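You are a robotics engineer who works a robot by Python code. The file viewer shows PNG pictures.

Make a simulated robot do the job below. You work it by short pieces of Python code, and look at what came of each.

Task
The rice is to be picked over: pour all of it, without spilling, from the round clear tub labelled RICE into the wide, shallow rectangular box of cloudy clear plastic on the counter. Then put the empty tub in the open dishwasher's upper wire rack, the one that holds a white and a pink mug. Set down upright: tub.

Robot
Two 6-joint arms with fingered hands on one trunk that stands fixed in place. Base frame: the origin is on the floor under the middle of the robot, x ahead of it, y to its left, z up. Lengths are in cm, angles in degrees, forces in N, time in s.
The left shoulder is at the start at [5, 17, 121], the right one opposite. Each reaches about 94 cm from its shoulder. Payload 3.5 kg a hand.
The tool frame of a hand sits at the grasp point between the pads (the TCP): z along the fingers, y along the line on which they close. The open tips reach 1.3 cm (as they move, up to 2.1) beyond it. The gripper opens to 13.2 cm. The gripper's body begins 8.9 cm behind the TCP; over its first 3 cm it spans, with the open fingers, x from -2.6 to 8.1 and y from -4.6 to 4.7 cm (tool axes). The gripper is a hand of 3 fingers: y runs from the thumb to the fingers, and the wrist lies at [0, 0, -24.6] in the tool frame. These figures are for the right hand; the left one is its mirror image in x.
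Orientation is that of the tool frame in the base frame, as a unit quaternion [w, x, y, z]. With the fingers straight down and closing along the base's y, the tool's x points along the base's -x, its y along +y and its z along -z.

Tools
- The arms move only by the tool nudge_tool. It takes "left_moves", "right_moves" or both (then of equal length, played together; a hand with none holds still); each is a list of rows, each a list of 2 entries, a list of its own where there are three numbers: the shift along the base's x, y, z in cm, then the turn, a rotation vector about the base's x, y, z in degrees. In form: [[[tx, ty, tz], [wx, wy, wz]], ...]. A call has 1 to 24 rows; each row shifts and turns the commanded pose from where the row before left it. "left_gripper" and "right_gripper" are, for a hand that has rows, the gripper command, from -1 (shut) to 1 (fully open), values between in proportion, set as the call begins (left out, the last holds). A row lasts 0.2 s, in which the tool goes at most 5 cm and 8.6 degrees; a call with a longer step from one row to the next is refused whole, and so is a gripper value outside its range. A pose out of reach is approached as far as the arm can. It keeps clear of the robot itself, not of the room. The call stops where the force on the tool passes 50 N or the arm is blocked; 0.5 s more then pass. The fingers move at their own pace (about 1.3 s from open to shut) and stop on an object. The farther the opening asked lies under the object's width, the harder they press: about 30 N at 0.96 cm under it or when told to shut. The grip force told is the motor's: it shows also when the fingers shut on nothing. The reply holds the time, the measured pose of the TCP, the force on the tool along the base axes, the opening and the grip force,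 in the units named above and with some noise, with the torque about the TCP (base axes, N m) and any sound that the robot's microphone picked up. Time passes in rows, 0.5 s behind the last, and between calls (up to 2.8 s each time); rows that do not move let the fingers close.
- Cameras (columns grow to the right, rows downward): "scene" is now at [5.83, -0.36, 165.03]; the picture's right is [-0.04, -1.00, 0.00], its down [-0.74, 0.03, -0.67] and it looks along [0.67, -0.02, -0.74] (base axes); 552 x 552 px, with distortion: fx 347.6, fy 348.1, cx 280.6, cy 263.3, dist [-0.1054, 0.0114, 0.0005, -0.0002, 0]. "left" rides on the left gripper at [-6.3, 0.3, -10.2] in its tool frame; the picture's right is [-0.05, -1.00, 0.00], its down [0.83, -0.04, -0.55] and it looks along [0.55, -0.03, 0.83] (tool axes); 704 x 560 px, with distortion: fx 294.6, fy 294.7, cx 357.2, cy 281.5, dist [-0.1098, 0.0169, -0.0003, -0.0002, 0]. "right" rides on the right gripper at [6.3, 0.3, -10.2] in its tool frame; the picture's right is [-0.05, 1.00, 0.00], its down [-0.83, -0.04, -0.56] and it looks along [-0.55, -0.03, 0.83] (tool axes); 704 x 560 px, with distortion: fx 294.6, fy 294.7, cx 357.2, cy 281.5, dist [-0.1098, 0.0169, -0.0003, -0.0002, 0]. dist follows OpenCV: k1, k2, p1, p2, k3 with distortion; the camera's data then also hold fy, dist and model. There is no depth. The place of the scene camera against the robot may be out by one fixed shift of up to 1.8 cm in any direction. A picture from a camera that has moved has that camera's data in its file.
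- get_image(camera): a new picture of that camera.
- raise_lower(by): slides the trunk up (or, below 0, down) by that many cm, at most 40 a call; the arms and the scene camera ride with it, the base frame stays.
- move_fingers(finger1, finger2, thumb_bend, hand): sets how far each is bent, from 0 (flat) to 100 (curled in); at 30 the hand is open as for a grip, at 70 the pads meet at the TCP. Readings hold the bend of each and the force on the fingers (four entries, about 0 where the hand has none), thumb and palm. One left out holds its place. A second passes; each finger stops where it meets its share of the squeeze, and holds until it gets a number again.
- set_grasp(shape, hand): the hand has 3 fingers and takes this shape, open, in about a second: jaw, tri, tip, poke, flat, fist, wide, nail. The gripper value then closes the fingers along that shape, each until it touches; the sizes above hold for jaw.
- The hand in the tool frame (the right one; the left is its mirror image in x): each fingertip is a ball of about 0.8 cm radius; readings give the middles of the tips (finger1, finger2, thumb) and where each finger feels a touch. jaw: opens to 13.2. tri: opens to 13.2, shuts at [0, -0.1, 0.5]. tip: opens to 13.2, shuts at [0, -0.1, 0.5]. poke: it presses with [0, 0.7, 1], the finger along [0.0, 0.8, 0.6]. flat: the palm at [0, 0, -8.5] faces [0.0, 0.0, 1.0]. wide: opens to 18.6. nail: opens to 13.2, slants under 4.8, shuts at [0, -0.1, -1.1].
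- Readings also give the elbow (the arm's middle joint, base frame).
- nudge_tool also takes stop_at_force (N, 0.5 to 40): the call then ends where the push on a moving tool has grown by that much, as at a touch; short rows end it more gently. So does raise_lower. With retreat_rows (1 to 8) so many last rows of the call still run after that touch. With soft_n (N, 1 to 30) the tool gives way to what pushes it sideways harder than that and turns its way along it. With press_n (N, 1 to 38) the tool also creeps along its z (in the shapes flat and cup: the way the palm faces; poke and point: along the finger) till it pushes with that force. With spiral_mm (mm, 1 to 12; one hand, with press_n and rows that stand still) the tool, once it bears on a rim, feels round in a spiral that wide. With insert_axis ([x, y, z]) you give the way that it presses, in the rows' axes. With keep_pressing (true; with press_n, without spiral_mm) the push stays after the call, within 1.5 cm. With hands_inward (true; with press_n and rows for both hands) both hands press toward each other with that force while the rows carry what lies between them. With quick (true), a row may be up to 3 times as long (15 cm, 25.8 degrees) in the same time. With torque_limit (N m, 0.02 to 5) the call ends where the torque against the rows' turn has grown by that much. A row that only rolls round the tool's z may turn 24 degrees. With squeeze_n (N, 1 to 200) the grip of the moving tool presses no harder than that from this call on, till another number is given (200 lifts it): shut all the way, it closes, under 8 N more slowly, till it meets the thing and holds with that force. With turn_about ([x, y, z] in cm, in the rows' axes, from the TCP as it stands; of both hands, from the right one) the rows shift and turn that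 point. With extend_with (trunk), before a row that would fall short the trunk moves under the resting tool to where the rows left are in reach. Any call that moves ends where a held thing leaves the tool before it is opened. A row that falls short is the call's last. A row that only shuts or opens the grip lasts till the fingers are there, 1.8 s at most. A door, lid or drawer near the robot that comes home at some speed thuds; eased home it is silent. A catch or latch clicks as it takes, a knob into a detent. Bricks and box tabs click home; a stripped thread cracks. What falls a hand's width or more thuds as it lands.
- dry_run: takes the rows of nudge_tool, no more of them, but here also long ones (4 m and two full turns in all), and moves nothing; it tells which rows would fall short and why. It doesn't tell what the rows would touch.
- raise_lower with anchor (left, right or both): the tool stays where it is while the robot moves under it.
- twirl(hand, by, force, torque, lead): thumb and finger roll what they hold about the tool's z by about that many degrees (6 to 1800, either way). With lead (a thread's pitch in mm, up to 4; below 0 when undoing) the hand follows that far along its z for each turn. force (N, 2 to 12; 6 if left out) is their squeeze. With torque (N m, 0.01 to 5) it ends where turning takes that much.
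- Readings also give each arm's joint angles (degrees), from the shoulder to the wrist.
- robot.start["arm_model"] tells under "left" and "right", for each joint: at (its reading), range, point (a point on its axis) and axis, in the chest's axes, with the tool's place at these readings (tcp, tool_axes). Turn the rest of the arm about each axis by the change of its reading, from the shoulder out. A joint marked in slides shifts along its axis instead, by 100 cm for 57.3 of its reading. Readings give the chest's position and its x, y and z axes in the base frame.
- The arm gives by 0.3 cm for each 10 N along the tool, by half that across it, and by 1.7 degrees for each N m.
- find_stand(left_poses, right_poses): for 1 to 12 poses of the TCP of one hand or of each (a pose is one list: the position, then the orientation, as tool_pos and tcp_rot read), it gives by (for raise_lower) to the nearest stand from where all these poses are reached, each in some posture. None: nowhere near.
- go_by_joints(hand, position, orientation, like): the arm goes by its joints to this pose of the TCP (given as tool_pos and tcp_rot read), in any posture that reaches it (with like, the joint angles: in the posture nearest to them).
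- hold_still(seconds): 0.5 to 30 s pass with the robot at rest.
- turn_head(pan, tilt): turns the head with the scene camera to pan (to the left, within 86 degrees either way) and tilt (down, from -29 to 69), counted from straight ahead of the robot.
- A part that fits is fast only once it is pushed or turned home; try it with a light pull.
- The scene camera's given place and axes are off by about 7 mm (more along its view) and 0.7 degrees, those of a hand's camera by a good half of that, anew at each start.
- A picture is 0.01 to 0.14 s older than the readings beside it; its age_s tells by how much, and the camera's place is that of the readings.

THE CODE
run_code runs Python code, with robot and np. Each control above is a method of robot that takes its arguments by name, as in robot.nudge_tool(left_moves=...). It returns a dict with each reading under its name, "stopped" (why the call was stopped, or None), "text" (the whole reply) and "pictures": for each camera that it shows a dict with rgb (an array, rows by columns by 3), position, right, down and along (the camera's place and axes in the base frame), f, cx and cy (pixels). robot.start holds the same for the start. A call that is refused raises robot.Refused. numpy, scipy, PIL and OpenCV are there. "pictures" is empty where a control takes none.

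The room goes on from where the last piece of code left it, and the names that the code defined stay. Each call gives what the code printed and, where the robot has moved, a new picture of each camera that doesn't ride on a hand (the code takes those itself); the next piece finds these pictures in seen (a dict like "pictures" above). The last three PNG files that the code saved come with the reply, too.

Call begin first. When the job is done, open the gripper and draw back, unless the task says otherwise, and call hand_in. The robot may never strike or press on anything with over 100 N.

Request:
begin()

```text
The code runs in /workdir/runs/start0.
time_s: 0.0
left_tool_pos: [61.75, 17.89, 122.46]
left_tcp_rot: [-0.001, 0.0, 1.0, -0.001]
left_contact_force: [0.1, -0.5, -0.4]
left_ft_torque: [0.0, 0.0, 0.03]
left_width: 13.19
left_grip_force: 0.0
left_shape: jaw
left_bend: [30.0, 30.0, 30.0]
left_finger forces: [0.0, 0.0, 0.0, 0.0, 0.0, 0.1]
left_fingertips: [[-1.14, 7.43, 0.48], [1.22, 7.42, 0.48], [0.01, -7.5, 0.42]]
left_joint angles: [0.9, 114.9, 0.0, 11.7, 0.0, -114.9, 89.1]
left_elbow: [52.49, 17.78, 143.08]
right_tool_pos: [53.33, -22.83, 119.27]
right_tcp_rot: [0.001, 0.001, 1.0, -0.001]
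right_contact_force: [-1.1, 0.4, 0.5]
right_ft_torque: [-0.02, -0.02, -0.02]
right_width: 13.19
right_grip_force: 0.0
right_shape: jaw
right_bend: [30.0, 30.0, 30.0]
right_finger forces: [0.0, 0.0, 0.0, 0.1, 0.1, 0.0]
right_fingertips: [[1.24, 7.41, 0.54], [-1.14, 7.41, 0.49], [0.0, -7.4, 0.41]]
right_joint angles: [6.9, 115.4, 0.0, 6.7, -0.1, -115.2, -97.0]
right_elbow: [44.23, -21.4, 139.92]
trunk travel left (down, up): [-69.5, 1.5]
chest position: [0.12, 0.0, 120.93]
chest axes: [[1.0, 0.0, -0.001], [0.0, 1.0, 0.0001], [0.001, -0.0001, 1.0]]
head pan, tilt: [-2.0, 47.6]
at 0 s; pictures: scene
```

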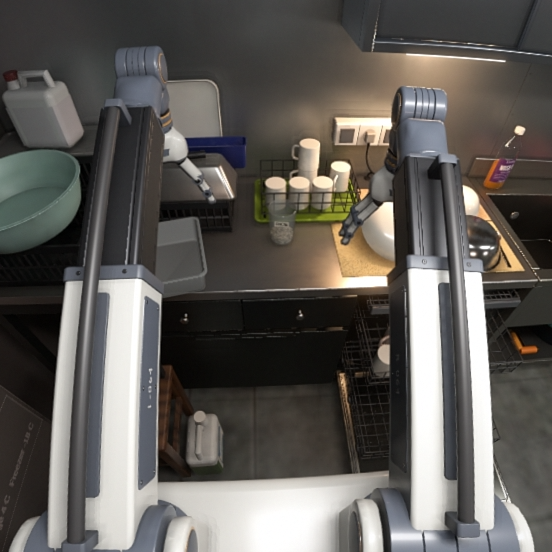

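```python
from PIL import Image
import cv2, json
print(robot.start.keys())
print(robot.start['arm_model'])
def save(p,name,scale=1,crop=None):
    im=Image.fromarray(p['rgb'])
    if crop: im=im.crop(crop)
    if scale!=1: im=im.resize((int(im.width*scale),int(im.height*scale)),Image.LANCZOS)
    im.save(name)
def pic(c):
    r=robot.get_image(camera=c); return r['pictures'][c]
S0=pic('scene'); L0=pic('left'); R0=pic('right')
print({k:v for k,v in S0.items() if k!='rgb'})
print({k:v for k,v in L0.items() if k!='rgb'})
save(S0,'s.png',2); save(L0,'l.png',1.5); save(R0,'r.png',1.5)
```

```text
dict_keys(['stopped', 'text', 'time_s', 'left_tool_pos', 'left_tcp_rot', 'left_contact_force', 'left_ft_torque', 'left_width', 'left_grip_force', 'left_shape', 'left_bend', 'left_finger forces', 'left_fingertips', 'left_joint angles', 'left_elbow', 'right_tool_pos', 'right_tcp_rot', 'right_contact_force', 'right_ft_torque', 'right_width', 'right_grip_force', 'right_shape', 'right_bend', 'right_finger forces', 'right_fingertips', 'right_joint angles', 'right_elbow', 'trunk travel left (down, up)', 'chest position', 'chest axes', 'head pan, tilt', 'pictures', 'arm_model'])
{'left': {'at': [0.87, 114.86, 0.0, 11.69, 0.0, -114.85, 89.13], 'range': [[-107.0, 107.0], [38.0, 138.0], [0.0, 0.0], [0.0, 16.0], [-164.0, 164.0], [-115.0, 115.0], [-172.0, 172.0]], 'point': [[4.89, 17.01, -12.92], [4.88, 17.01, 0.08], [32.09, 17.42, 12.72], [52.4, 17.73, 22.15], [52.4, 17.73, 22.15], [61.47, 17.87, 26.36], [61.47, 17.87, 19.86]], 'axis': [[-0.001, 0.0001, 1.0], [0.0152, -0.9999, 0.0001], [0.0, 0.0, 0.0], [0.9069, 0.0138, 0.4212], [-0.9069, -0.0138, -0.4212], [0.0153, -0.9999, 0.0], [-0.001, 0.0, 1.0]], 'slides': [False, False, False, True, False, False, False], 'tcp': [61.49, 17.87, 1.73], 'tool_axes':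 [[-1.0, 0.0, -0.001], [0.0, 1.0, 0.0], [0.001, 0.0, -1.0]]}, 'right': {'at': [6.87, 115.35, 0.0, 6.74, -0.1, -115.17, -96.96], 'range': [[-107.0, 107.0], [38.0, 138.0], [0.0, 0.0], [0.0, 16.0], [-164.0, 164.0], [-115.0, 115.0], [-172.0, 172.0]], 'point': [[4.89, -16.99, -12.92], [4.88, -16.99, 0.08], [31.79, -20.23, 12.95], [44.13, -21.72, 18.86], [44.13, -21.72, 18.86], [53.09, -22.8, 23.15], [53.12, -22.82, 16.65]], 'axis': [[0.001, -0.0001, -1.0], [-0.1196, -0.9928, -0.0001], [0.0, 0.0, 0.0], [0.8968, -0.1081, 0.4291], [0.8968, -0.1081, 0.4291], [-0.1203, -0.9927, 0.0015], [0.004, -0.0019, -1.0]], 'slides': [False, False, False, True, False, False, False], 'tcp': [53.19, -22.85, -1.49], 'tool_axes': [[-1.0, -0.0008, -0.004], [-0.0008, 1.0, -0.002], [0.004, -0.0019, -1.0]]}}
{'position': array([  5.83,  -0.36, 165.03]), 'right': array([-0.0353, -0.9994,  0.    ]), 'down': array([-0.7387,  0.0261, -0.6736]), 'along': array([ 0.6732, -0.0238, -0.7391]), 'f': 347.6, 'cx': 280.6, 'cy': 263.3, 'fy': 348.1, 'dist': array([-0.1054,  0.0114,  0.0005, -0.0002,  0.    ]), 'model': 'radial', 'age_s': 0.049}
{'position': array([ 67.96,  18.16, 132.66]), 'right': array([ 5.250e-02, -9.986e-01,  4.000e-04]), 'down': array([-0.8303, -0.0435,  0.5556]), 'along': array([-0.5549, -0.0295, -0.8314]), 'f': 294.6, 'cx': 357.2, 'cy': 281.5, 'fy': 294.7, 'dist': array([-0.1098,  0.0169, -0.0003, -0.0002,  0.    ]), 'model': 'radial', 'age_s': 0.024}
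at 0 s; pictures: s.png, l.png, r.png
```

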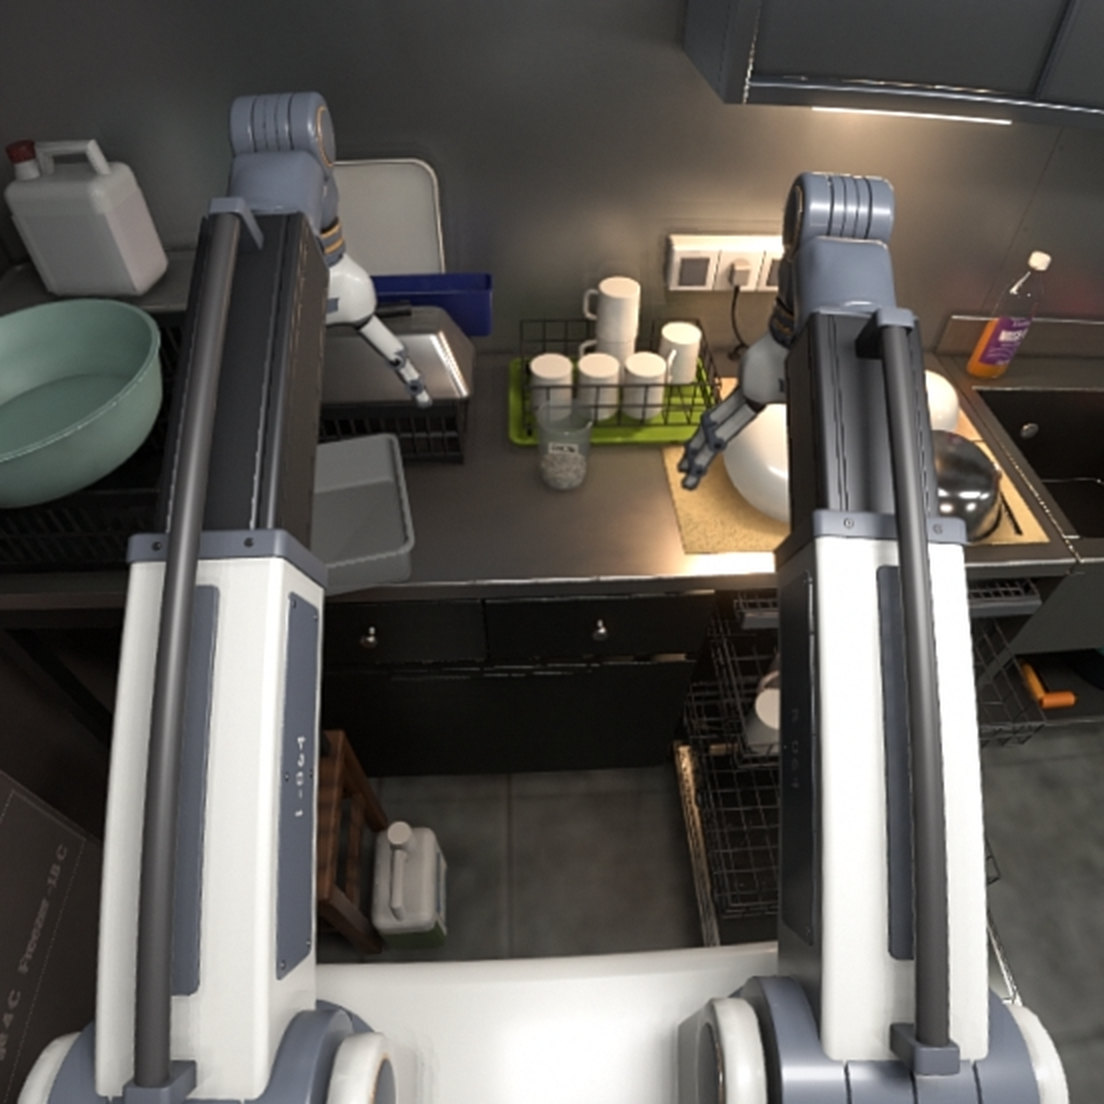

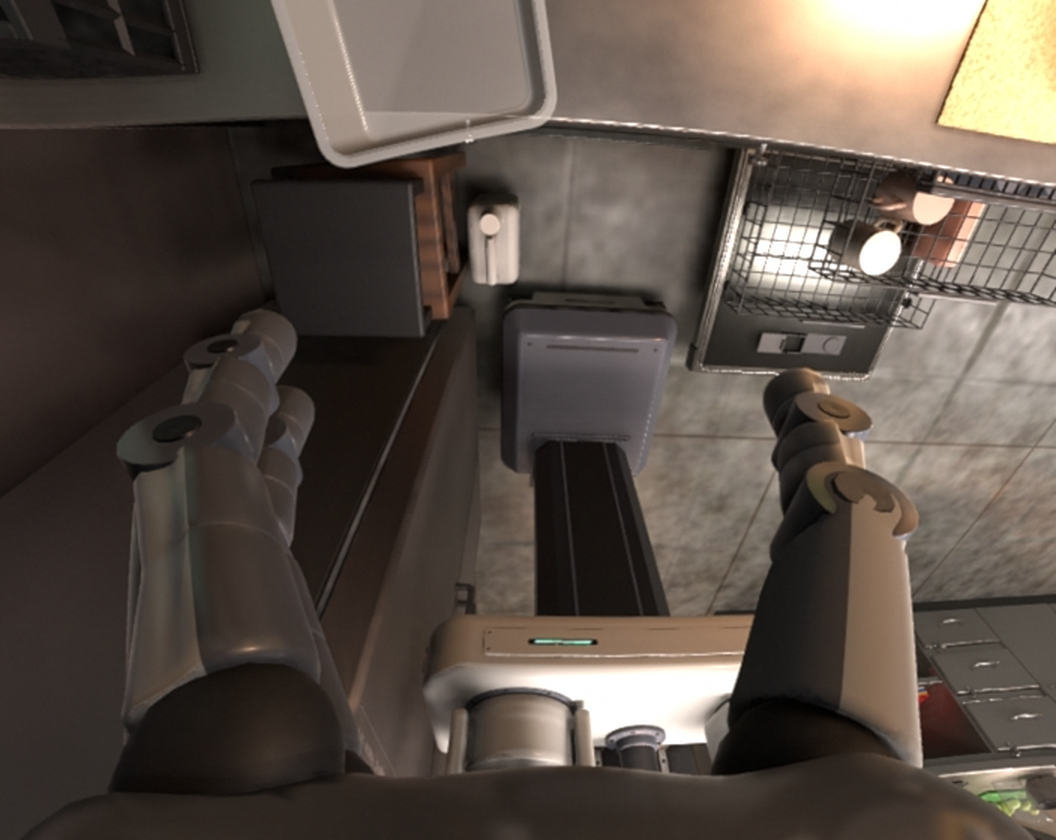

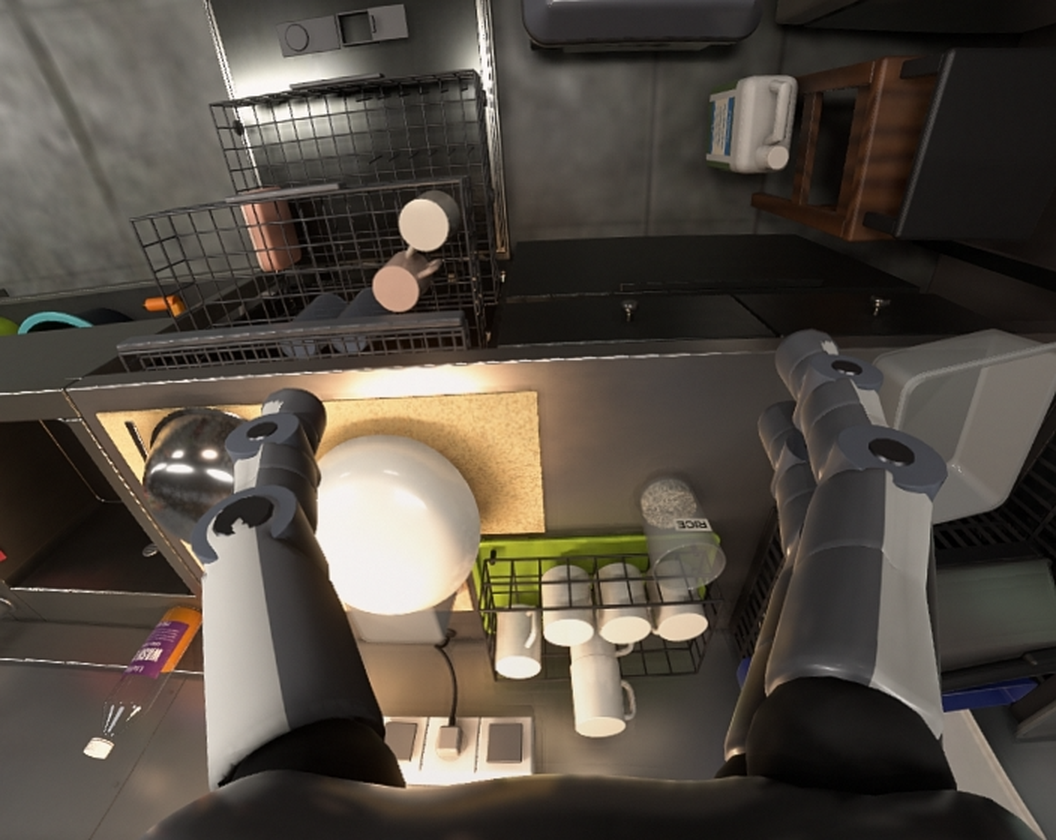

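```python
from scipy.spatial.transform import Rotation as Rot
np.set_printoptions(precision=2,suppress=True)
def Kof(p): return np.array([[p['f'],0,p['cx']],[0,p.get('fy',p['f']),p['cy']],[0,0,1.]])
def Rof(p): return np.array([p['right'],p['down'],p['along']],float)
def ray(p,u,v):
    n=cv2.undistortPointsIter(np.array([[[u,v]]],float),Kof(p),np.array(p['dist'],float),None,None,(cv2.TERM_CRITERIA_COUNT|cv2.TERM_CRITERIA_EPS,100,1e-9))[0,0]
    d=Rof(p).T@np.array([n[0],n[1],1.]); return np.array(p['position'],float),d/np.linalg.norm(d)
def proj(p,X):
    X=np.atleast_2d(np.array(X,float)); c=(X-np.array(p['position']))@Rof(p).T
    uv,_=cv2.projectPoints(c,np.zeros(3),np.zeros(3),Kof(p),np.array(p['dist'],float)); return uv[:,0]
def onz(p,u,v,z):
    o,d=ray(p,u,v); return o+d*(z-o[2])/d[2]
def tri(*obs):
    A=np.zeros((3,3));b=np.zeros(3);rs=[]
    for p,u,v in obs:
        o,d=ray(p,u,v);M=np.eye(3)-np.outer(d,d);A+=M;b+=M@o;rs.append((o,M))
    X=np.linalg.solve(A,b); return X,[round(float(np.linalg.norm(M@(X-o))),2) for o,M in rs]
from PIL import ImageDraw
def zoom(p,box,name,scale=None,pts=None,gamma=1.0,step=None,lines=None):
    x0,y0,x1,y1=box
    if scale is None: scale=1000/max(x1-x0,y1-y0)
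    a=p['rgb']
    if gamma!=1: a=(255*(a/255.)**gamma).astype(np.uint8)
    im=Image.fromarray(a).crop(box).resize((int((x1-x0)*scale),int((y1-y0)*scale)),Image.BICUBIC)
    d=ImageDraw.Draw(im)
    if step is None: step=10 if (x1-x0)<=160 else (20 if (x1-x0)<=320 else 50)
    for x in range((x0//step+1)*step,x1,step):
        X=(x-x0+.5)*scale; d.line([X,0,X,8],fill=(255,255,0)); d.text((X+2,8),str(x),fill=(255,255,0))
    for y in range((y0//step+1)*step,y1,step):
        Y=(y-y0+.5)*scale; d.line([0,Y,8,Y],fill=(255,255,0)); d.text((10,Y-5),str(y),fill=(255,255,0))
    if pts is not None:
        for u,v in proj(p,pts):
            X=(u-x0+.5)*scale;Y=(v-y0+.5)*scale; d.ellipse([X-1.5,Y-1.5,X+1.5,Y+1.5],fill=(255,0,0))
    im.save(name)
zoom(S0,(230,170,330,270),'a.png',scale=10,gamma=.8)
zoom(R0,(400,300,500,400),'b.png',scale=10,gamma=.8)
zoom(R0,(70,20,350,260),'c.png',scale=4,gamma=.7)
```

```text
at 0 s; pictures: a.png, b.png, c.png
```

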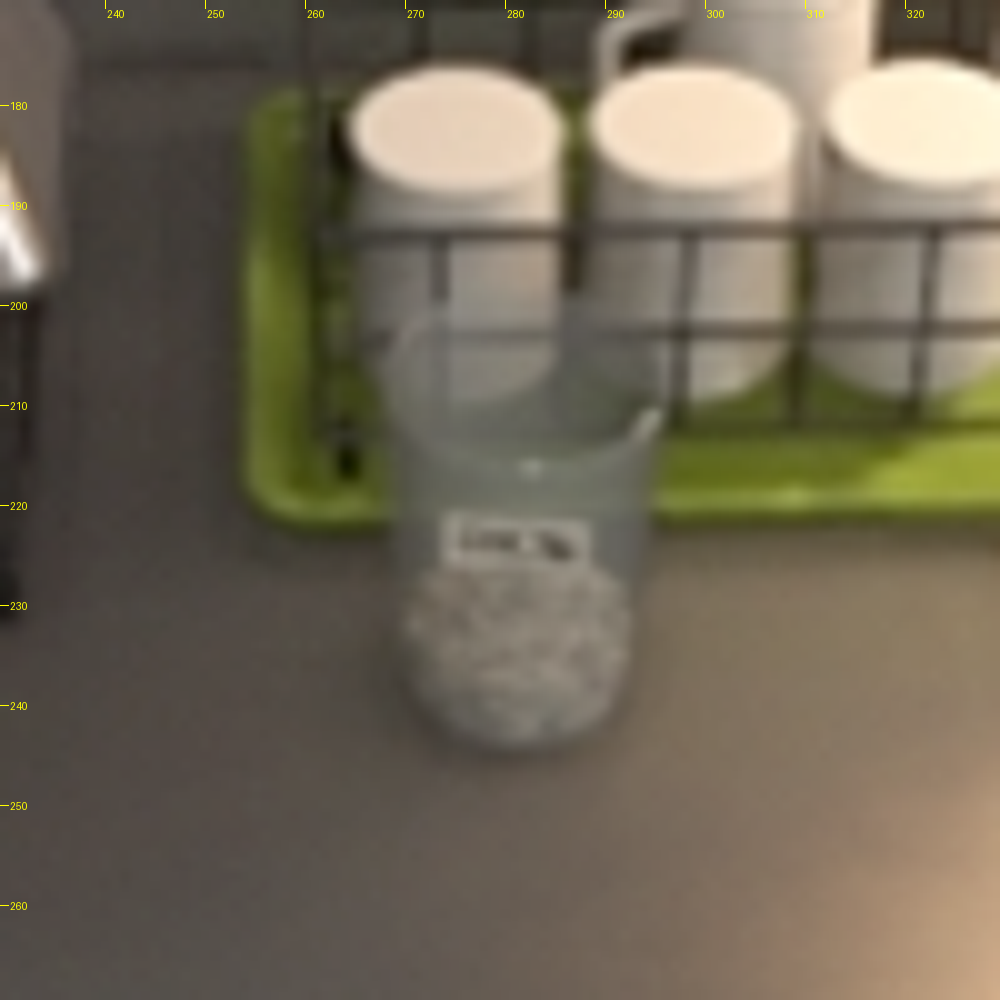

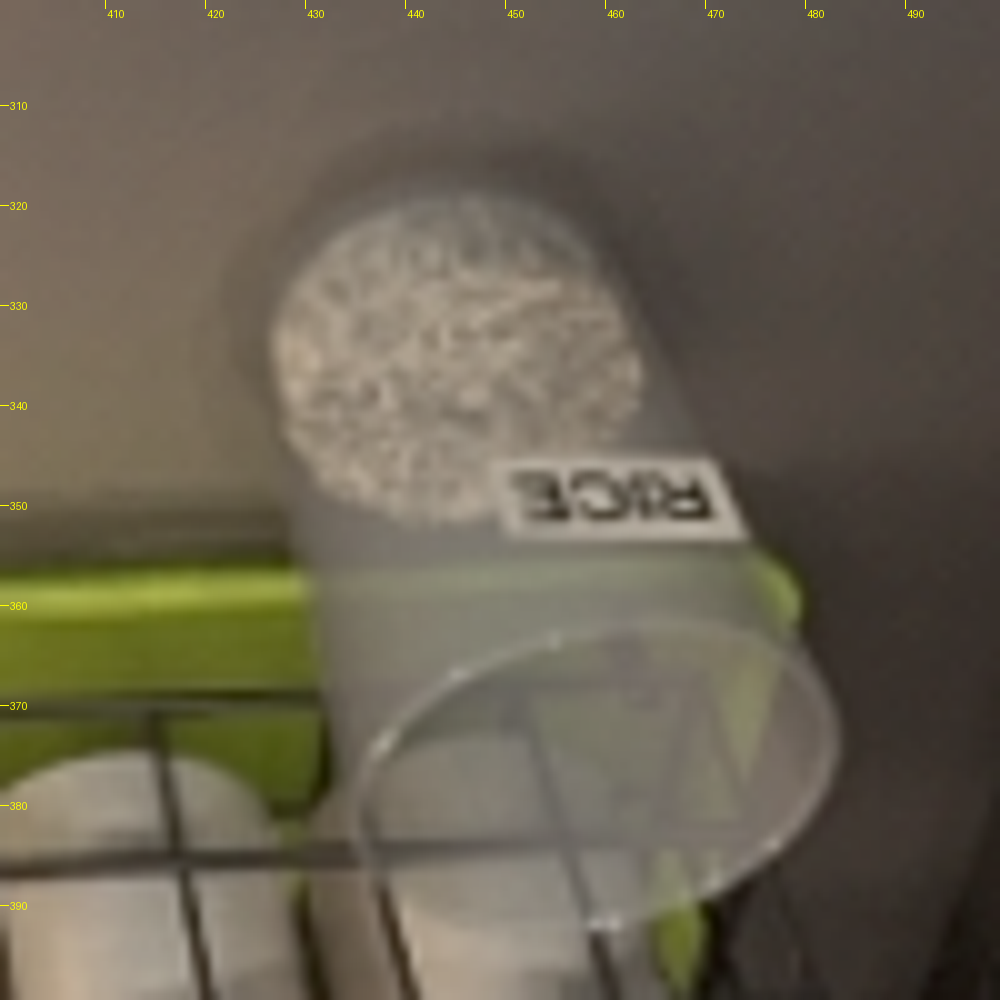

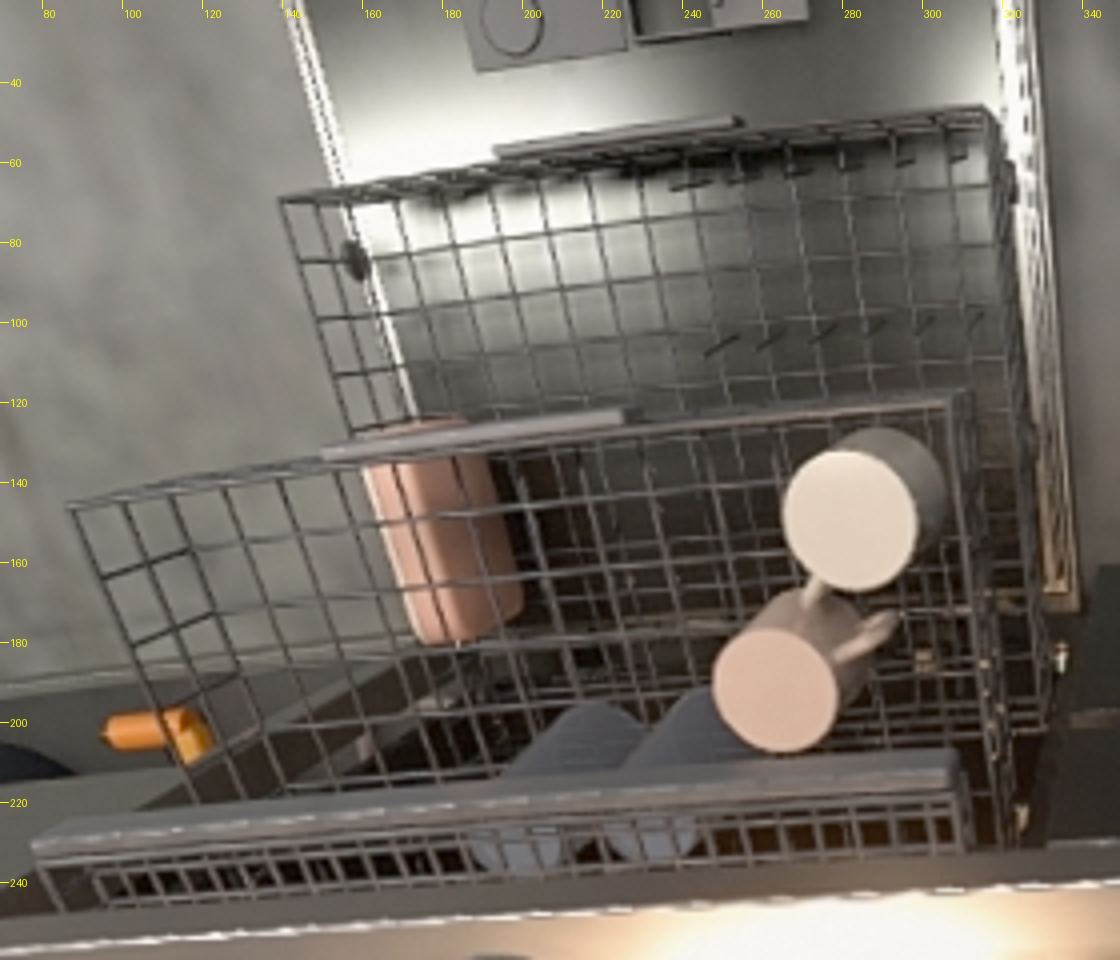

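```python
print('tub rim',tri((S0,281.5,207.3),(R0,459.3,376.8)))
print('label',tri((S0,281,223.5),(R0,461,349.3)))
print('rice top',tri((S0,281,231.5),(R0,445,338.5)))
print('mat corner near',tri((S0,342.5,276.5),(R0,358,261),(L0,625.5,82.5)))
print('mat corner far',tri((S0,331.5,224),(R0,363,354.5)))
print('white mug',tri((R0,282,149.5),(L0,586.5,168)))
print('pink mug',tri((R0,263.5,192),(L0,621,136)))
print('knob',tri((S0,300.5,315),(R0,419,207)))
print('mug1',tri((S0,275,182.3),(R0,455,413)))
print('mug3',tri((S0,322.5,181.5),(R0,378,416)))
zoom(L0,(150,0,400,130),'a.png',scale=4)
zoom(L0,(450,80,704,270),'b.png',scale=4)
zoom(R0,(560,200,704,370),'c.png',scale=6,gamma=.7)
```

```text
tub rim (array([98.05, -3.9 , 91.09]), [0.44, 0.44])
label (array([92.75, -3.61, 88.41]), [0.52, 0.52])
rice top (array([98.98, -3.88, 79.07]), [0.57, 0.57])
mat corner near (array([ 74.  , -22.96,  82.95]), [1.05, 0.92, 0.18])
mat corner far (array([108.27, -24.09,  74.33]), [0.29, 0.29])
white mug (array([ 57.13, -39.75,  61.04]), [0.02, 0.02])
pink mug (array([ 65.85, -45.44,  61.63]), [0.31, 0.31])
knob (array([70.  , -9.8 , 68.01]), [0.79, 0.79])
mug1 (array([114.39,  -1.99,  89.73]), [0.64, 0.64])
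mug3 (array([120.68, -20.85,  85.6 ]), [0.49, 0.49])
at 0 s; pictures: a.png, b.png, c.png
```

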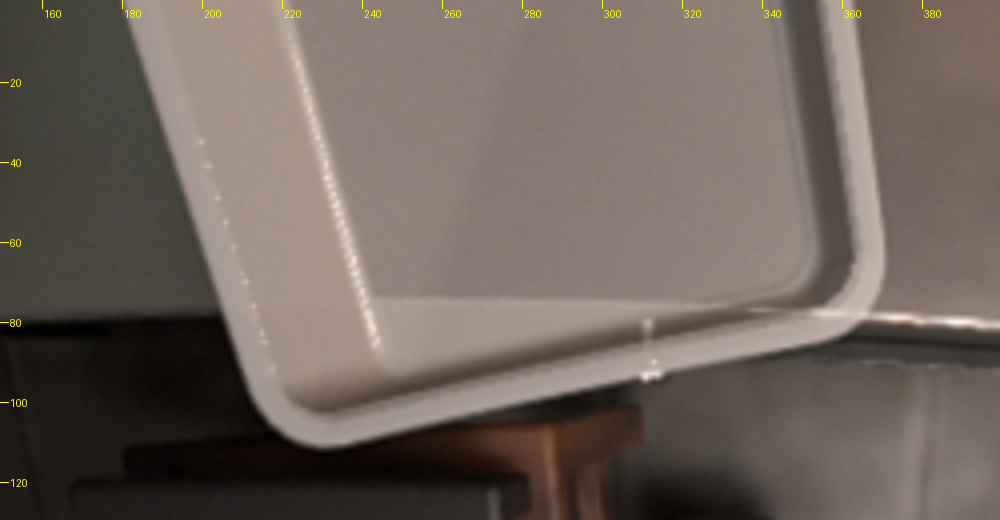

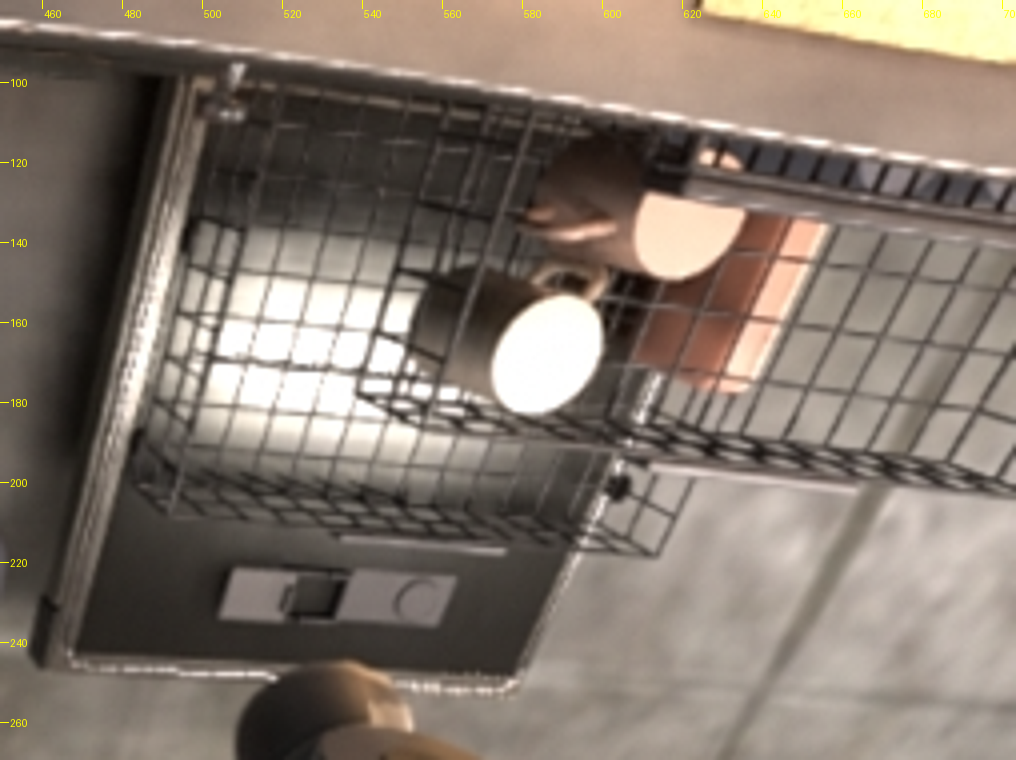

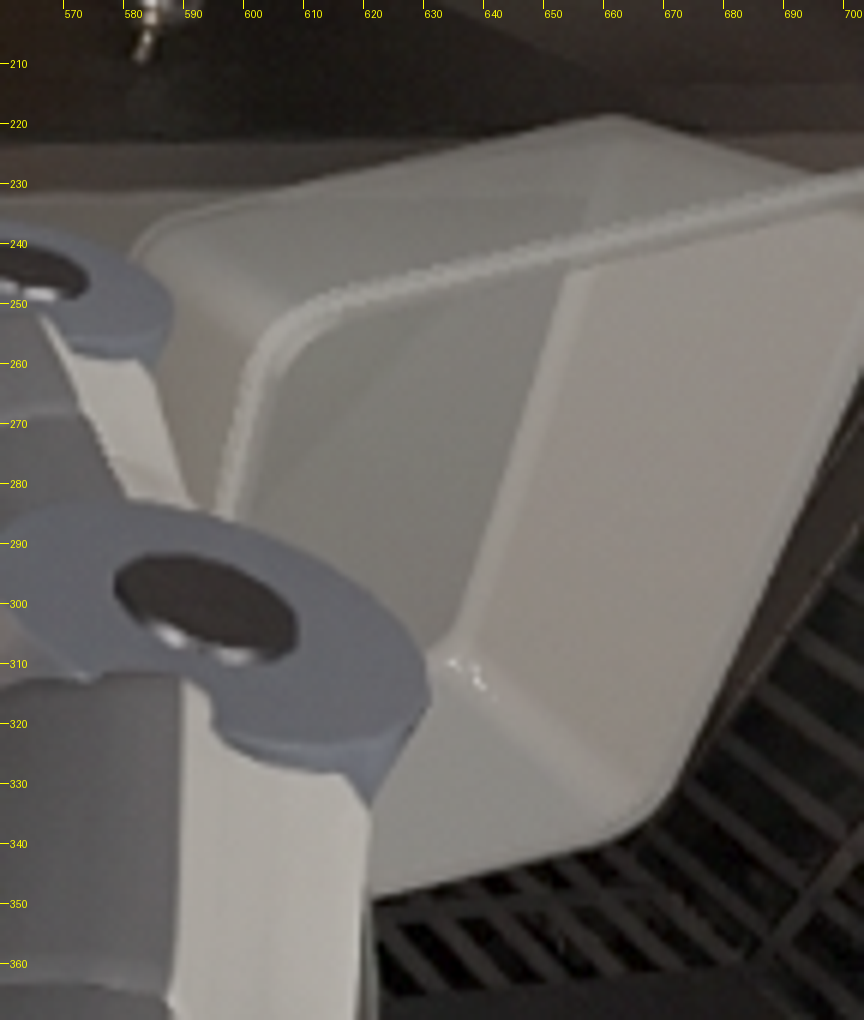

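```python
from scipy.optimize import least_squares
AM=robot.start['arm_model']
def q2R(q): return Rot.from_quat([q[1],q[2],q[3],q[0]])
def R2q(R):
    x,y,z,w=R.as_quat(); return [float(w),float(x),float(y),float(z)]
def fk(h,q,chest):
    m=AM[h]; T=np.eye(4); pts=[]
    for i in range(7):
        a=np.array(m['axis'][i],float); p=np.array(m['point'][i],float); dq=q[i]-m['at'][i]
        pts.append(T[:3,:3]@p+T[:3,3]+chest)
        Ti=np.eye(4)
        if np.linalg.norm(a)<.5: pass
        elif m['slides'][i]: Ti[:3,3]=a*dq*100/57.3
        else:
            Rm=Rot.from_rotvec(a/np.linalg.norm(a)*np.radians(dq)).as_matrix(); Ti[:3,:3]=Rm; Ti[:3,3]=p-Rm@p
        T=T@Ti
    pos=T[:3,:3]@np.array(m['tcp'])+T[:3,3]+chest
    Rm=T[:3,:3]@np.array(m['tool_axes']).T
    return pos,Rot.from_matrix(Rm),pts
def ik(h,pos,R,chest,q0,lim=True):
    idx=[0,1,3,4,5,6]; rg=np.array(AM[h]['range'],float)[idx]
    def f(x):
        q=np.zeros(7);q[idx]=x; p,Rr,_=fk(h,q,chest)
        return np.r_[p-pos,30*(Rr*R.inv()).as_rotvec()]
    x0=np.array(q0,float)[idx]
    if lim:
        x0=np.clip(x0,rg[:,0]+.01,rg[:,1]-.01); s=least_squares(f,x0,bounds=(rg[:,0],rg[:,1]))
    else: s=least_squares(f,x0)
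    q=np.zeros(7);q[idx]=s.x; return q,float(np.linalg.norm(s.fun))
ST=dict(robot.start)
CMD={h:[np.array(ST[h+'_tool_pos'],float),q2R(ST[h+'_tcp_rot'])] for h in('left','right')}
def upd(r,show=('right',)):
    global ST
    ST.update({k:v for k,v in r.items() if k!='pictures'})
    for h in show:
        print(h,'pos',ST[h+'_tool_pos'],'q',ST[h+'_tcp_rot'],'F',ST[h+'_contact_force'],'w',ST[h+'_width'],'g',ST[h+'_grip_force'],'J',ST[h+'_joint angles'],'chest',ST['chest position'][2],'stopped',r.get('stopped'))
    t=r.get('text','')
    for ln in t.split('\n'):
        if any(w in ln.lower() for w in('sound','heard','short','micro')): print('  !!',ln)
    return r
def pose(h): return np.array(ST[h+'_tool_pos'],float),q2R(ST[h+'_tcp_rot'])
def rows_between(p0,R0_,p1,R1_,step=3,ang=6,n=None):
    dp=np.array(p1,float)-p0; rv=(R1_*R0_.inv()).as_rotvec(degrees=True)
    if n is None: n=int(max(1,np.ceil(np.linalg.norm(dp)/step),np.ceil(np.linalg.norm(rv)/ang)))
    return [[(dp/n).tolist(),(rv/n).tolist()] for _ in range(n)]
def run_rows(h,rows,show=True,**kw):
    for i in range(0,len(rows),24):
        r=robot.nudge_tool(**{h+'_moves':rows[i:i+24]},**kw)
        last=(i+24>=len(rows)) or r['stopped']
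        upd(r,(h,) if (show and last) else ())
        if r['stopped']: break
    return r
def move(h,p=None,R=None,step=3,ang=6,**kw):
    p0,R0_=pose(h)
    return run_rows(h,rows_between(p0,R0_,p0 if p is None else p,R0_ if R is None else R,step,ang),**kw)
def dry(h,p,R=None):
    p0,R0_=pose(h)
    rows=rows_between(p0,R0_,p,R0_ if R is None else R,n=12)
    print(robot.dry_run(**{h+'_moves':rows})['text'])
ch=np.array(ST['chest position'])
print(fk('right',ST['right_joint angles'],ch)[0], fk('right',ST['right_joint angles'],ch)[1].as_quat())
Rd=q2R([0,0,1,0])
for p in ([58,-45,118],[60,-2,118],[50,-55,116]):
    print(p,ik('right',np.array(p),Rd,ch,ST['right_joint angles']))
dry('right',[55,-50,116],Rd)
```

```text
[ 53.23 -22.87 119.45] [-0.  1. -0.  0.]
[58, -45, 118] (array([  27.84,  109.78,    0.  ,   12.45,   -0.03, -109.84, -117.85]), 1.9047614042553393e-14)
[60, -2, 118] (array([ -15.24,  110.72,    0.  ,   10.87,    0.02, -110.78,  -74.76]), 1.2053913613281225e-12)
[50, -55, 116] (array([  40.17,  108.38,    0.  ,   11.51,   -0.04, -108.43, -130.18]), 2.3954860407625032e-14)
every row is in reach
right fingertips at the last pose, as now bent (base frame): [[53.8, -42.6, 115.6], [56.2, -42.6, 115.6], [55.0, -57.5, 115.7]]
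at 0 s; pictures: scene
```

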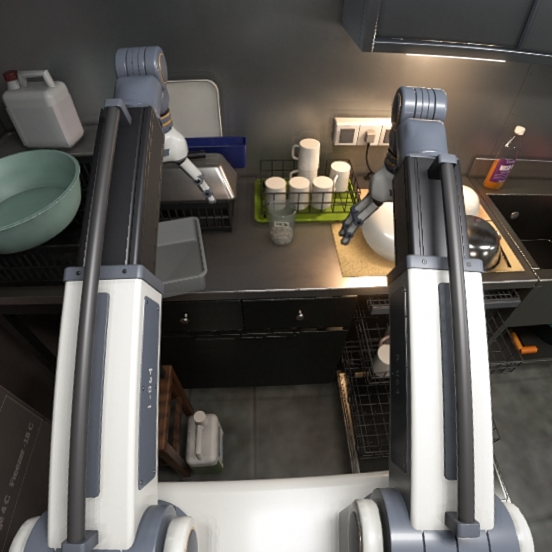

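```python
move('right',[52,-55,114],Rd)
R1=pic('right'); S1=pic('scene')
save(R1,'r.png',1.5)
```

```text
right pos [51.88, -55.06, 114.05] q [0.001, 0.0, 1.0, -0.001] F [-0.5, 0.9, -0.9] w 13.19 g 0.0 J [39.1, 106.5, 0.0, 11.9, 0.0, -106.3, -129.1] chest 120.93 stopped None
at 3 s; pictures: scene, r.png
```

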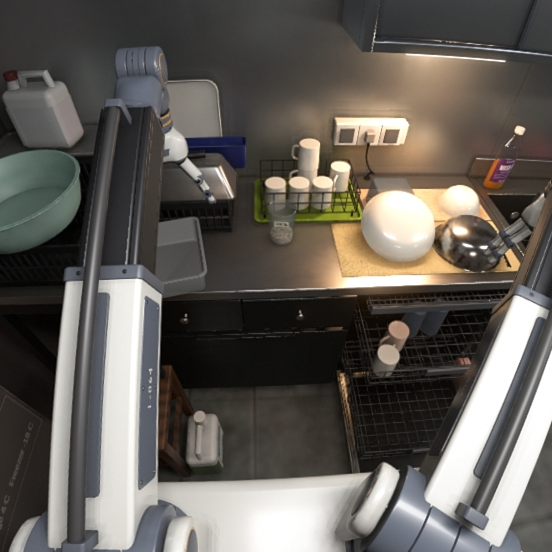

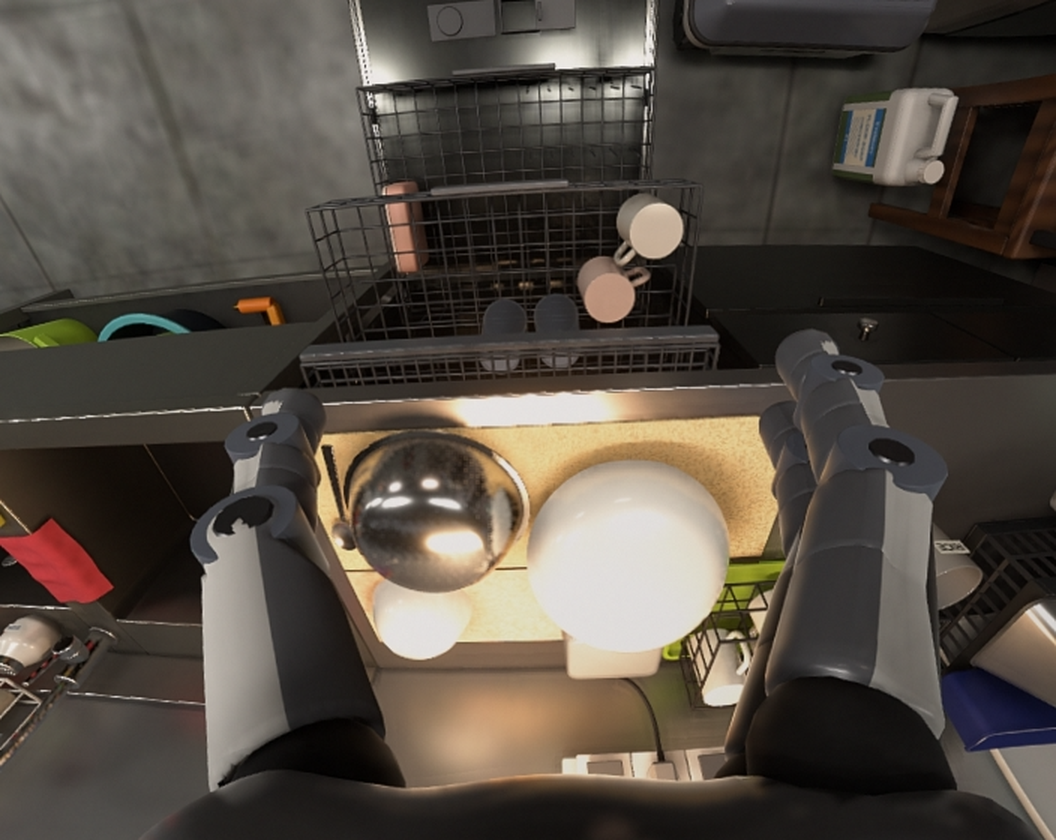

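```python
r=robot.turn_head(pan=55,tilt=30); upd(r,()); SL=pic('scene'); save(SL,'a.png',1.6)
r=robot.turn_head(pan=-45,tilt=40); upd(r,()); SR=pic('scene'); save(SR,'b.png',1.6)
r=robot.turn_head(pan=0,tilt=47); upd(r,())
```

```text
at 9 s; pictures: scene, a.png, b.png
```

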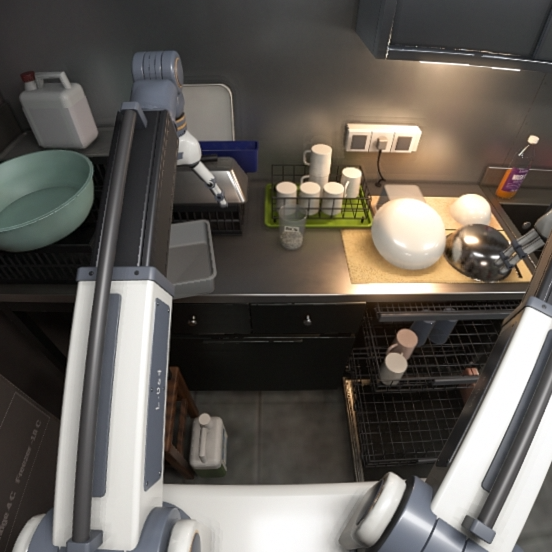

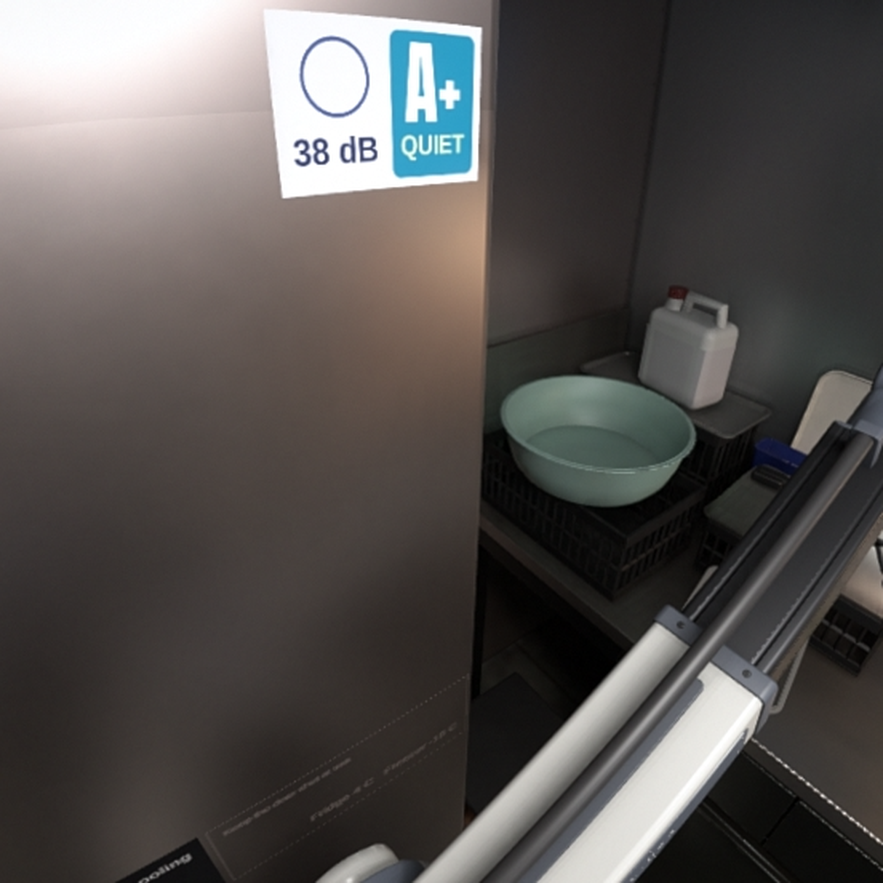

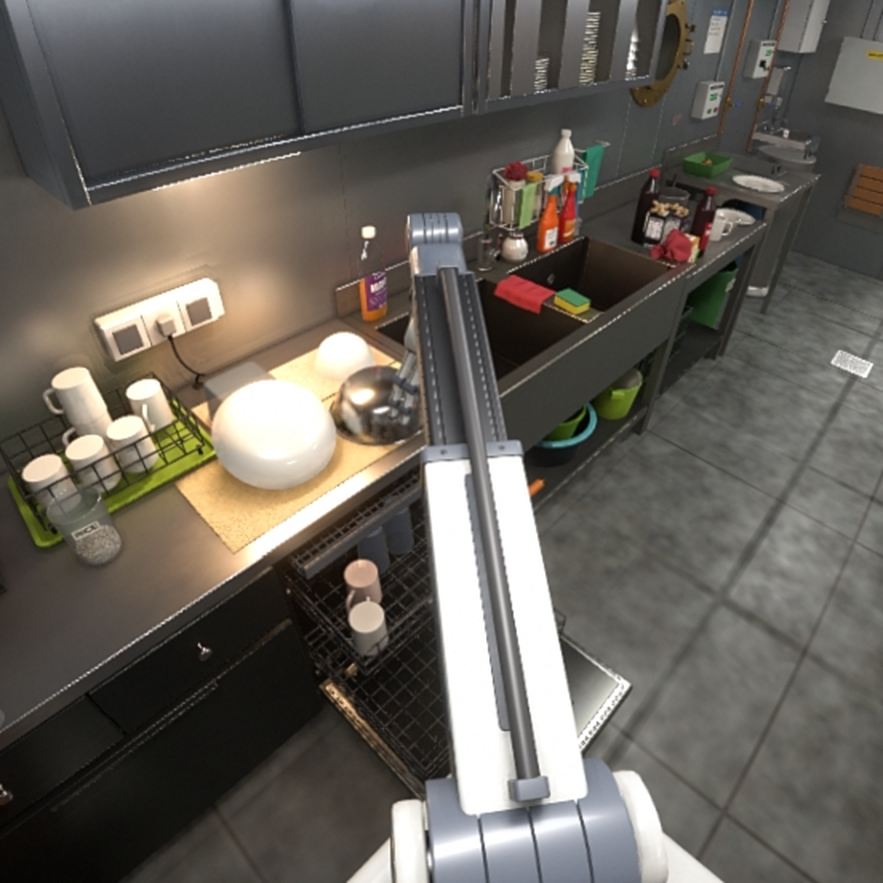

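```python
move('right',[50,-62,95],Rd)
R2=pic('right')
move('right',[52,-46,95],Rd)
R3=pic('right')
zoom(R2,(130,80,600,350),'a.png',scale=2.6,gamma=.7,step=20)
zoom(R3,(50,80,520,350),'b.png',scale=2.6,gamma=.7,step=20)
```

```text
right pos [49.93, -61.79, 95.07] q [-0.001, 0.0, 1.0, 0.002] F [-0.3, 0.0, -0.5] w 13.19 g 0.0 J [44.9, 88.9, 0.0, 12.4, 0.1, -89.0, -135.0] chest 120.89 stopped None
right pos [52.5, -46.16, 94.96] q [0.0, 0.001, 1.0, 0.0] F [-0.5, -0.7, -0.9] w 13.19 g 0.1 J [31.5, 88.7, 0.0, 7.8, 0.0, -88.7, -121.6] chest 120.88 stopped None
at 12 s; pictures: scene, a.png, b.png
```

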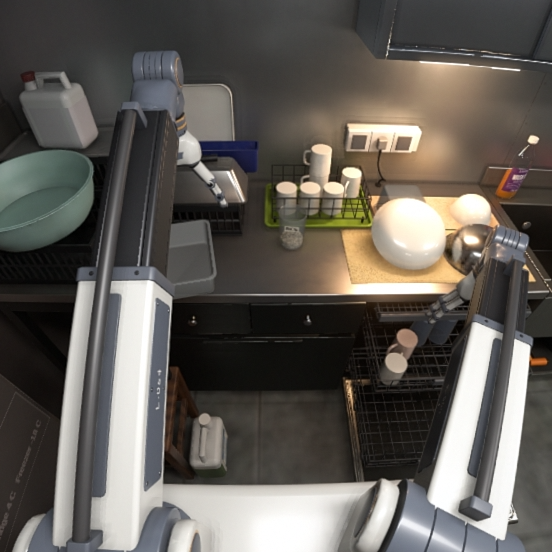

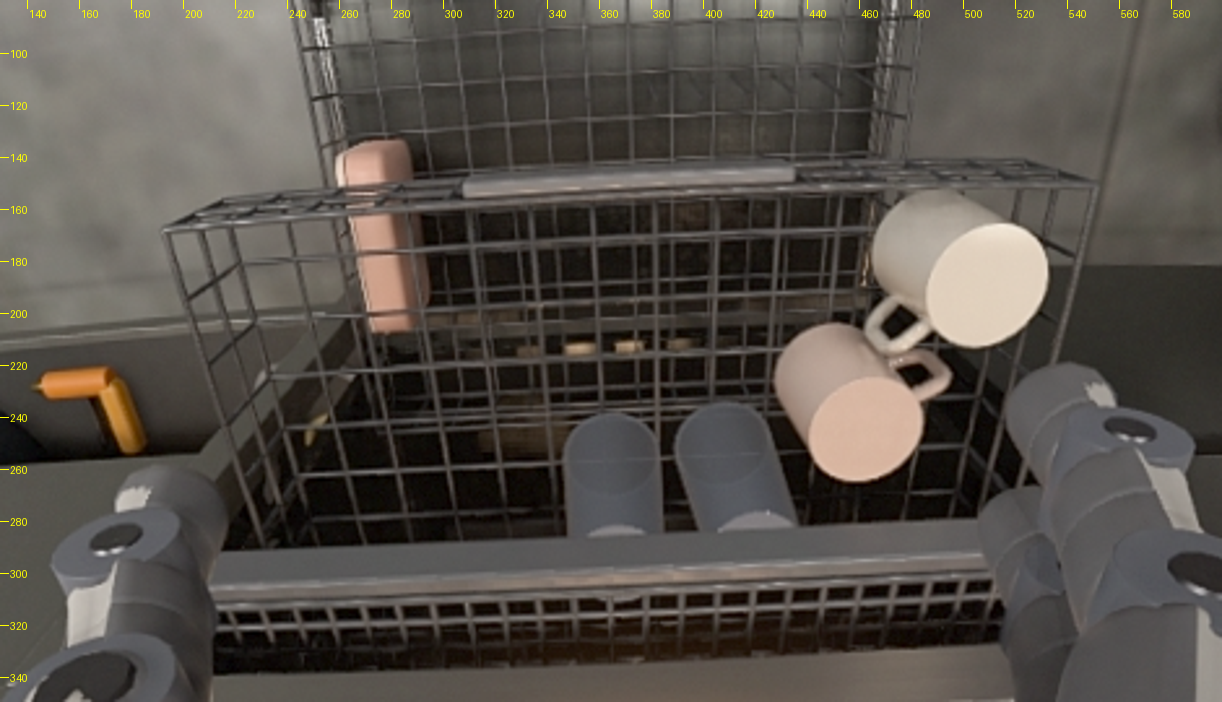

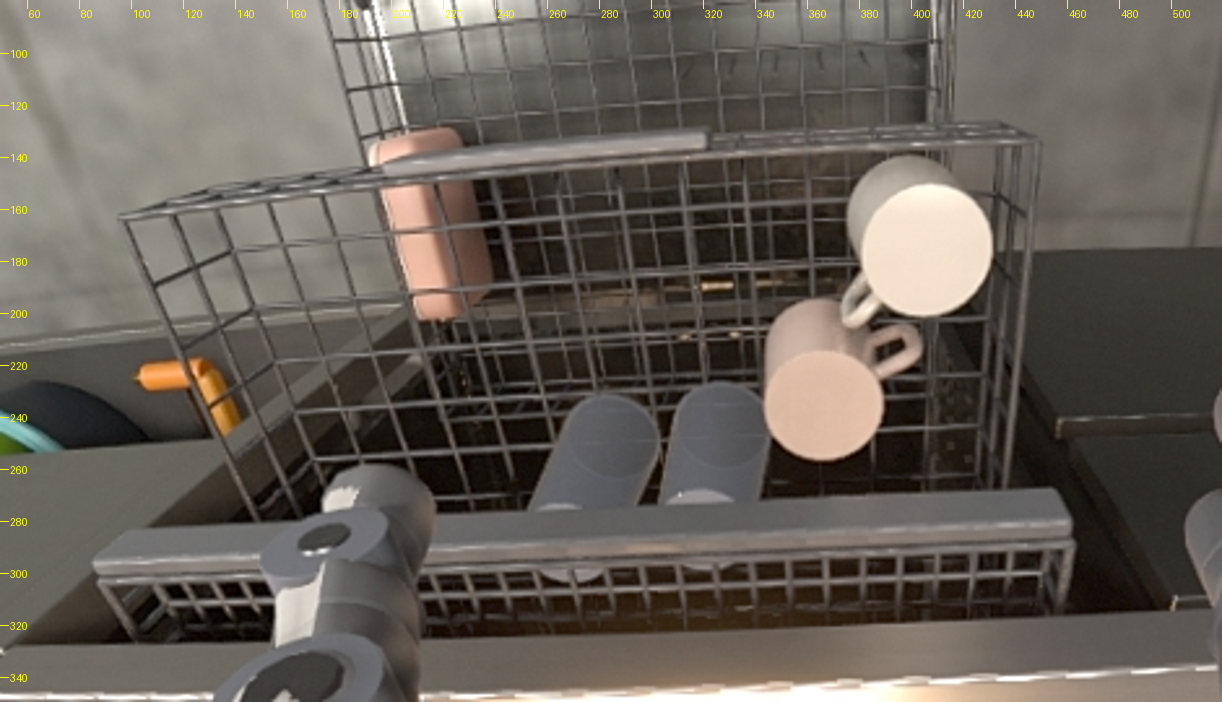

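```python
def c2(x,y): return (R2,130+x/2.6-.5,80+y/2.6-.5)
def c3(x,y): return (R3,50+x/2.6-.5,80+y/2.6-.5)
def c0(x,y): return (R0,70+x/4-.5,20+y/4-.5)
def c1(x,y): return (R1,x/1.5-.5,y/1.5-.5)
print('top front R',tri(c2(165,231),c3(122,217),c0(70,507),c1(307,209)))
print('top front L',tri(c2(1098,184),c3(1041,141),c1(703,183)))
print('bottom front L',tri(c2(1025,160),c3(1003,123)))
print('floor R1',tri(c2(243,263),c3(236,252),c0(189,552)))
print('floor R2',tri(c2(256,324),c3(254,308),c0(213,614)))
print('handle R',tri(c2(463,187),c3(385,165),c0(323,455)))
print('handle L',tri(c2(795,174),c3(708,139),c0(625,414)))
print('white',tri(c2(987,285),c3(927,249),c0(850,520),c1(655,229)))
print('pink',tri(c2(865,429),c3(824,405),c0(776,690),c1(609,297)))
print('tray top R',tri(c3(95,567),c0(33,848),c1(300,357)))
print('tray top L',tri(c3(1072,525),c0(962,775),c1(718,337)))
print('tumb1',tri(c2(611,455),c3(610,437)), tri(c2(722,446),c3(722,425)))
```

```text
top front R (array([ 51.48, -86.4 ,  61.04]), [0.09, 0.08, 0.09, 0.11])
top front L (array([ 51.4 , -33.3 ,  61.14]), [0.07, 0.22, 0.26])
bottom front L (array([ 51.54, -33.05,  51.99]), [0.02, 0.02])
floor R1 (array([ 55.68, -85.83,  53.43]), [0.15, 0.23, 0.3])
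floor R2 (array([ 59.84, -86.08,  53.37]), [0.02, 0.19, 0.18])
handle R (array([ 50.64, -68.83,  61.24]), [0.03, 0.18, 0.2])
handle L (array([ 50.7 , -50.86,  61.36]), [0.08, 0.08, 0.06])
white (array([ 56.85, -39.44,  62.23]), [0.09, 0.18, 0.09, 0.27])
pink (array([ 65.96, -45.42,  62.16]), [0.04, 0.16, 0.03, 0.18])
tray top R (array([ 67.52, -86.39,  74.08]), [0.05, 0.06, 0.08])
tray top L (array([ 67.84, -33.2 ,  73.33]), [0.17, 0.13, 0.15])
tumb1 (array([ 71.79, -61.46,  53.41]), [0.01, 0.01]) (array([ 71.55, -52.91,  53.04]), [0.1, 0.1])
at 12 s; pictures: none, as the robot has not moved
```

```python
def Rg(az,t,roll=0):
    az,t=np.radians([az,t])
    z=np.array([np.cos(t)*np.cos(az),np.cos(t)*np.sin(az),-np.sin(t)]); x=np.array([np.sin(t)*np.cos(az),np.sin(t)*np.sin(az),np.cos(t)])
    return Rot.from_matrix(np.array([x,np.cross(z,x),z]).T)*Rot.from_euler('z',roll,degrees=True)
move('right',[52,-35,106],Rd)
run_rows('right',[[[0,0,0],[0,0,-15]]]*12)
ch=np.array(ST['chest position'])
for p,R in (([72,-22,108],Rg(10,25)),([74,-4,104],Rg(10,20))):
    print(ik('right',np.array(p),R,ch,ST['right_joint angles']))
move('right',[72,-22,108],Rg(10,25))
R4=pic('right'); save(R4,'r.png',1.5)
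```

```text
right pos [51.68, -35.04, 106.07] q [0.0, 0.001, 1.0, 0.001] F [0.1, -0.2, -0.3] w 13.19 g 0.0 J [21.2, 101.0, 0.0, 5.1, 0.0, -101.1, -111.3] chest 120.89 stopped None
right pos [51.76, -35.03, 106.16] q [-0.002, 1.0, 0.003, -0.003] F [-0.1, 0.6, 0.2] w 13.19 g 0.1 J [21.1, 101.1, 0.0, 5.2, 0.2, -101.5, 68.7] chest 120.88 stopped None
(array([ 11.21,  86.76,   0.  ,   2.28,  41.12, -29.88,  43.55]), 1.305527129680944e-14)
(array([-10.94,  79.66,   0.  ,   3.35,  -5.24,  -9.76,  95.49]), 2.4558936074185973e-14)
right pos [71.78, -21.91, 107.89] q [-0.047, 0.84, 0.073, 0.536] F [0.4, -0.1, 0.5] w 13.19 g 0.0 J [11.2, 86.7, 0.0, 2.1, 41.5, -29.6, 43.2] chest 120.96 stopped None
at 20 s; pictures: scene, r.png
```

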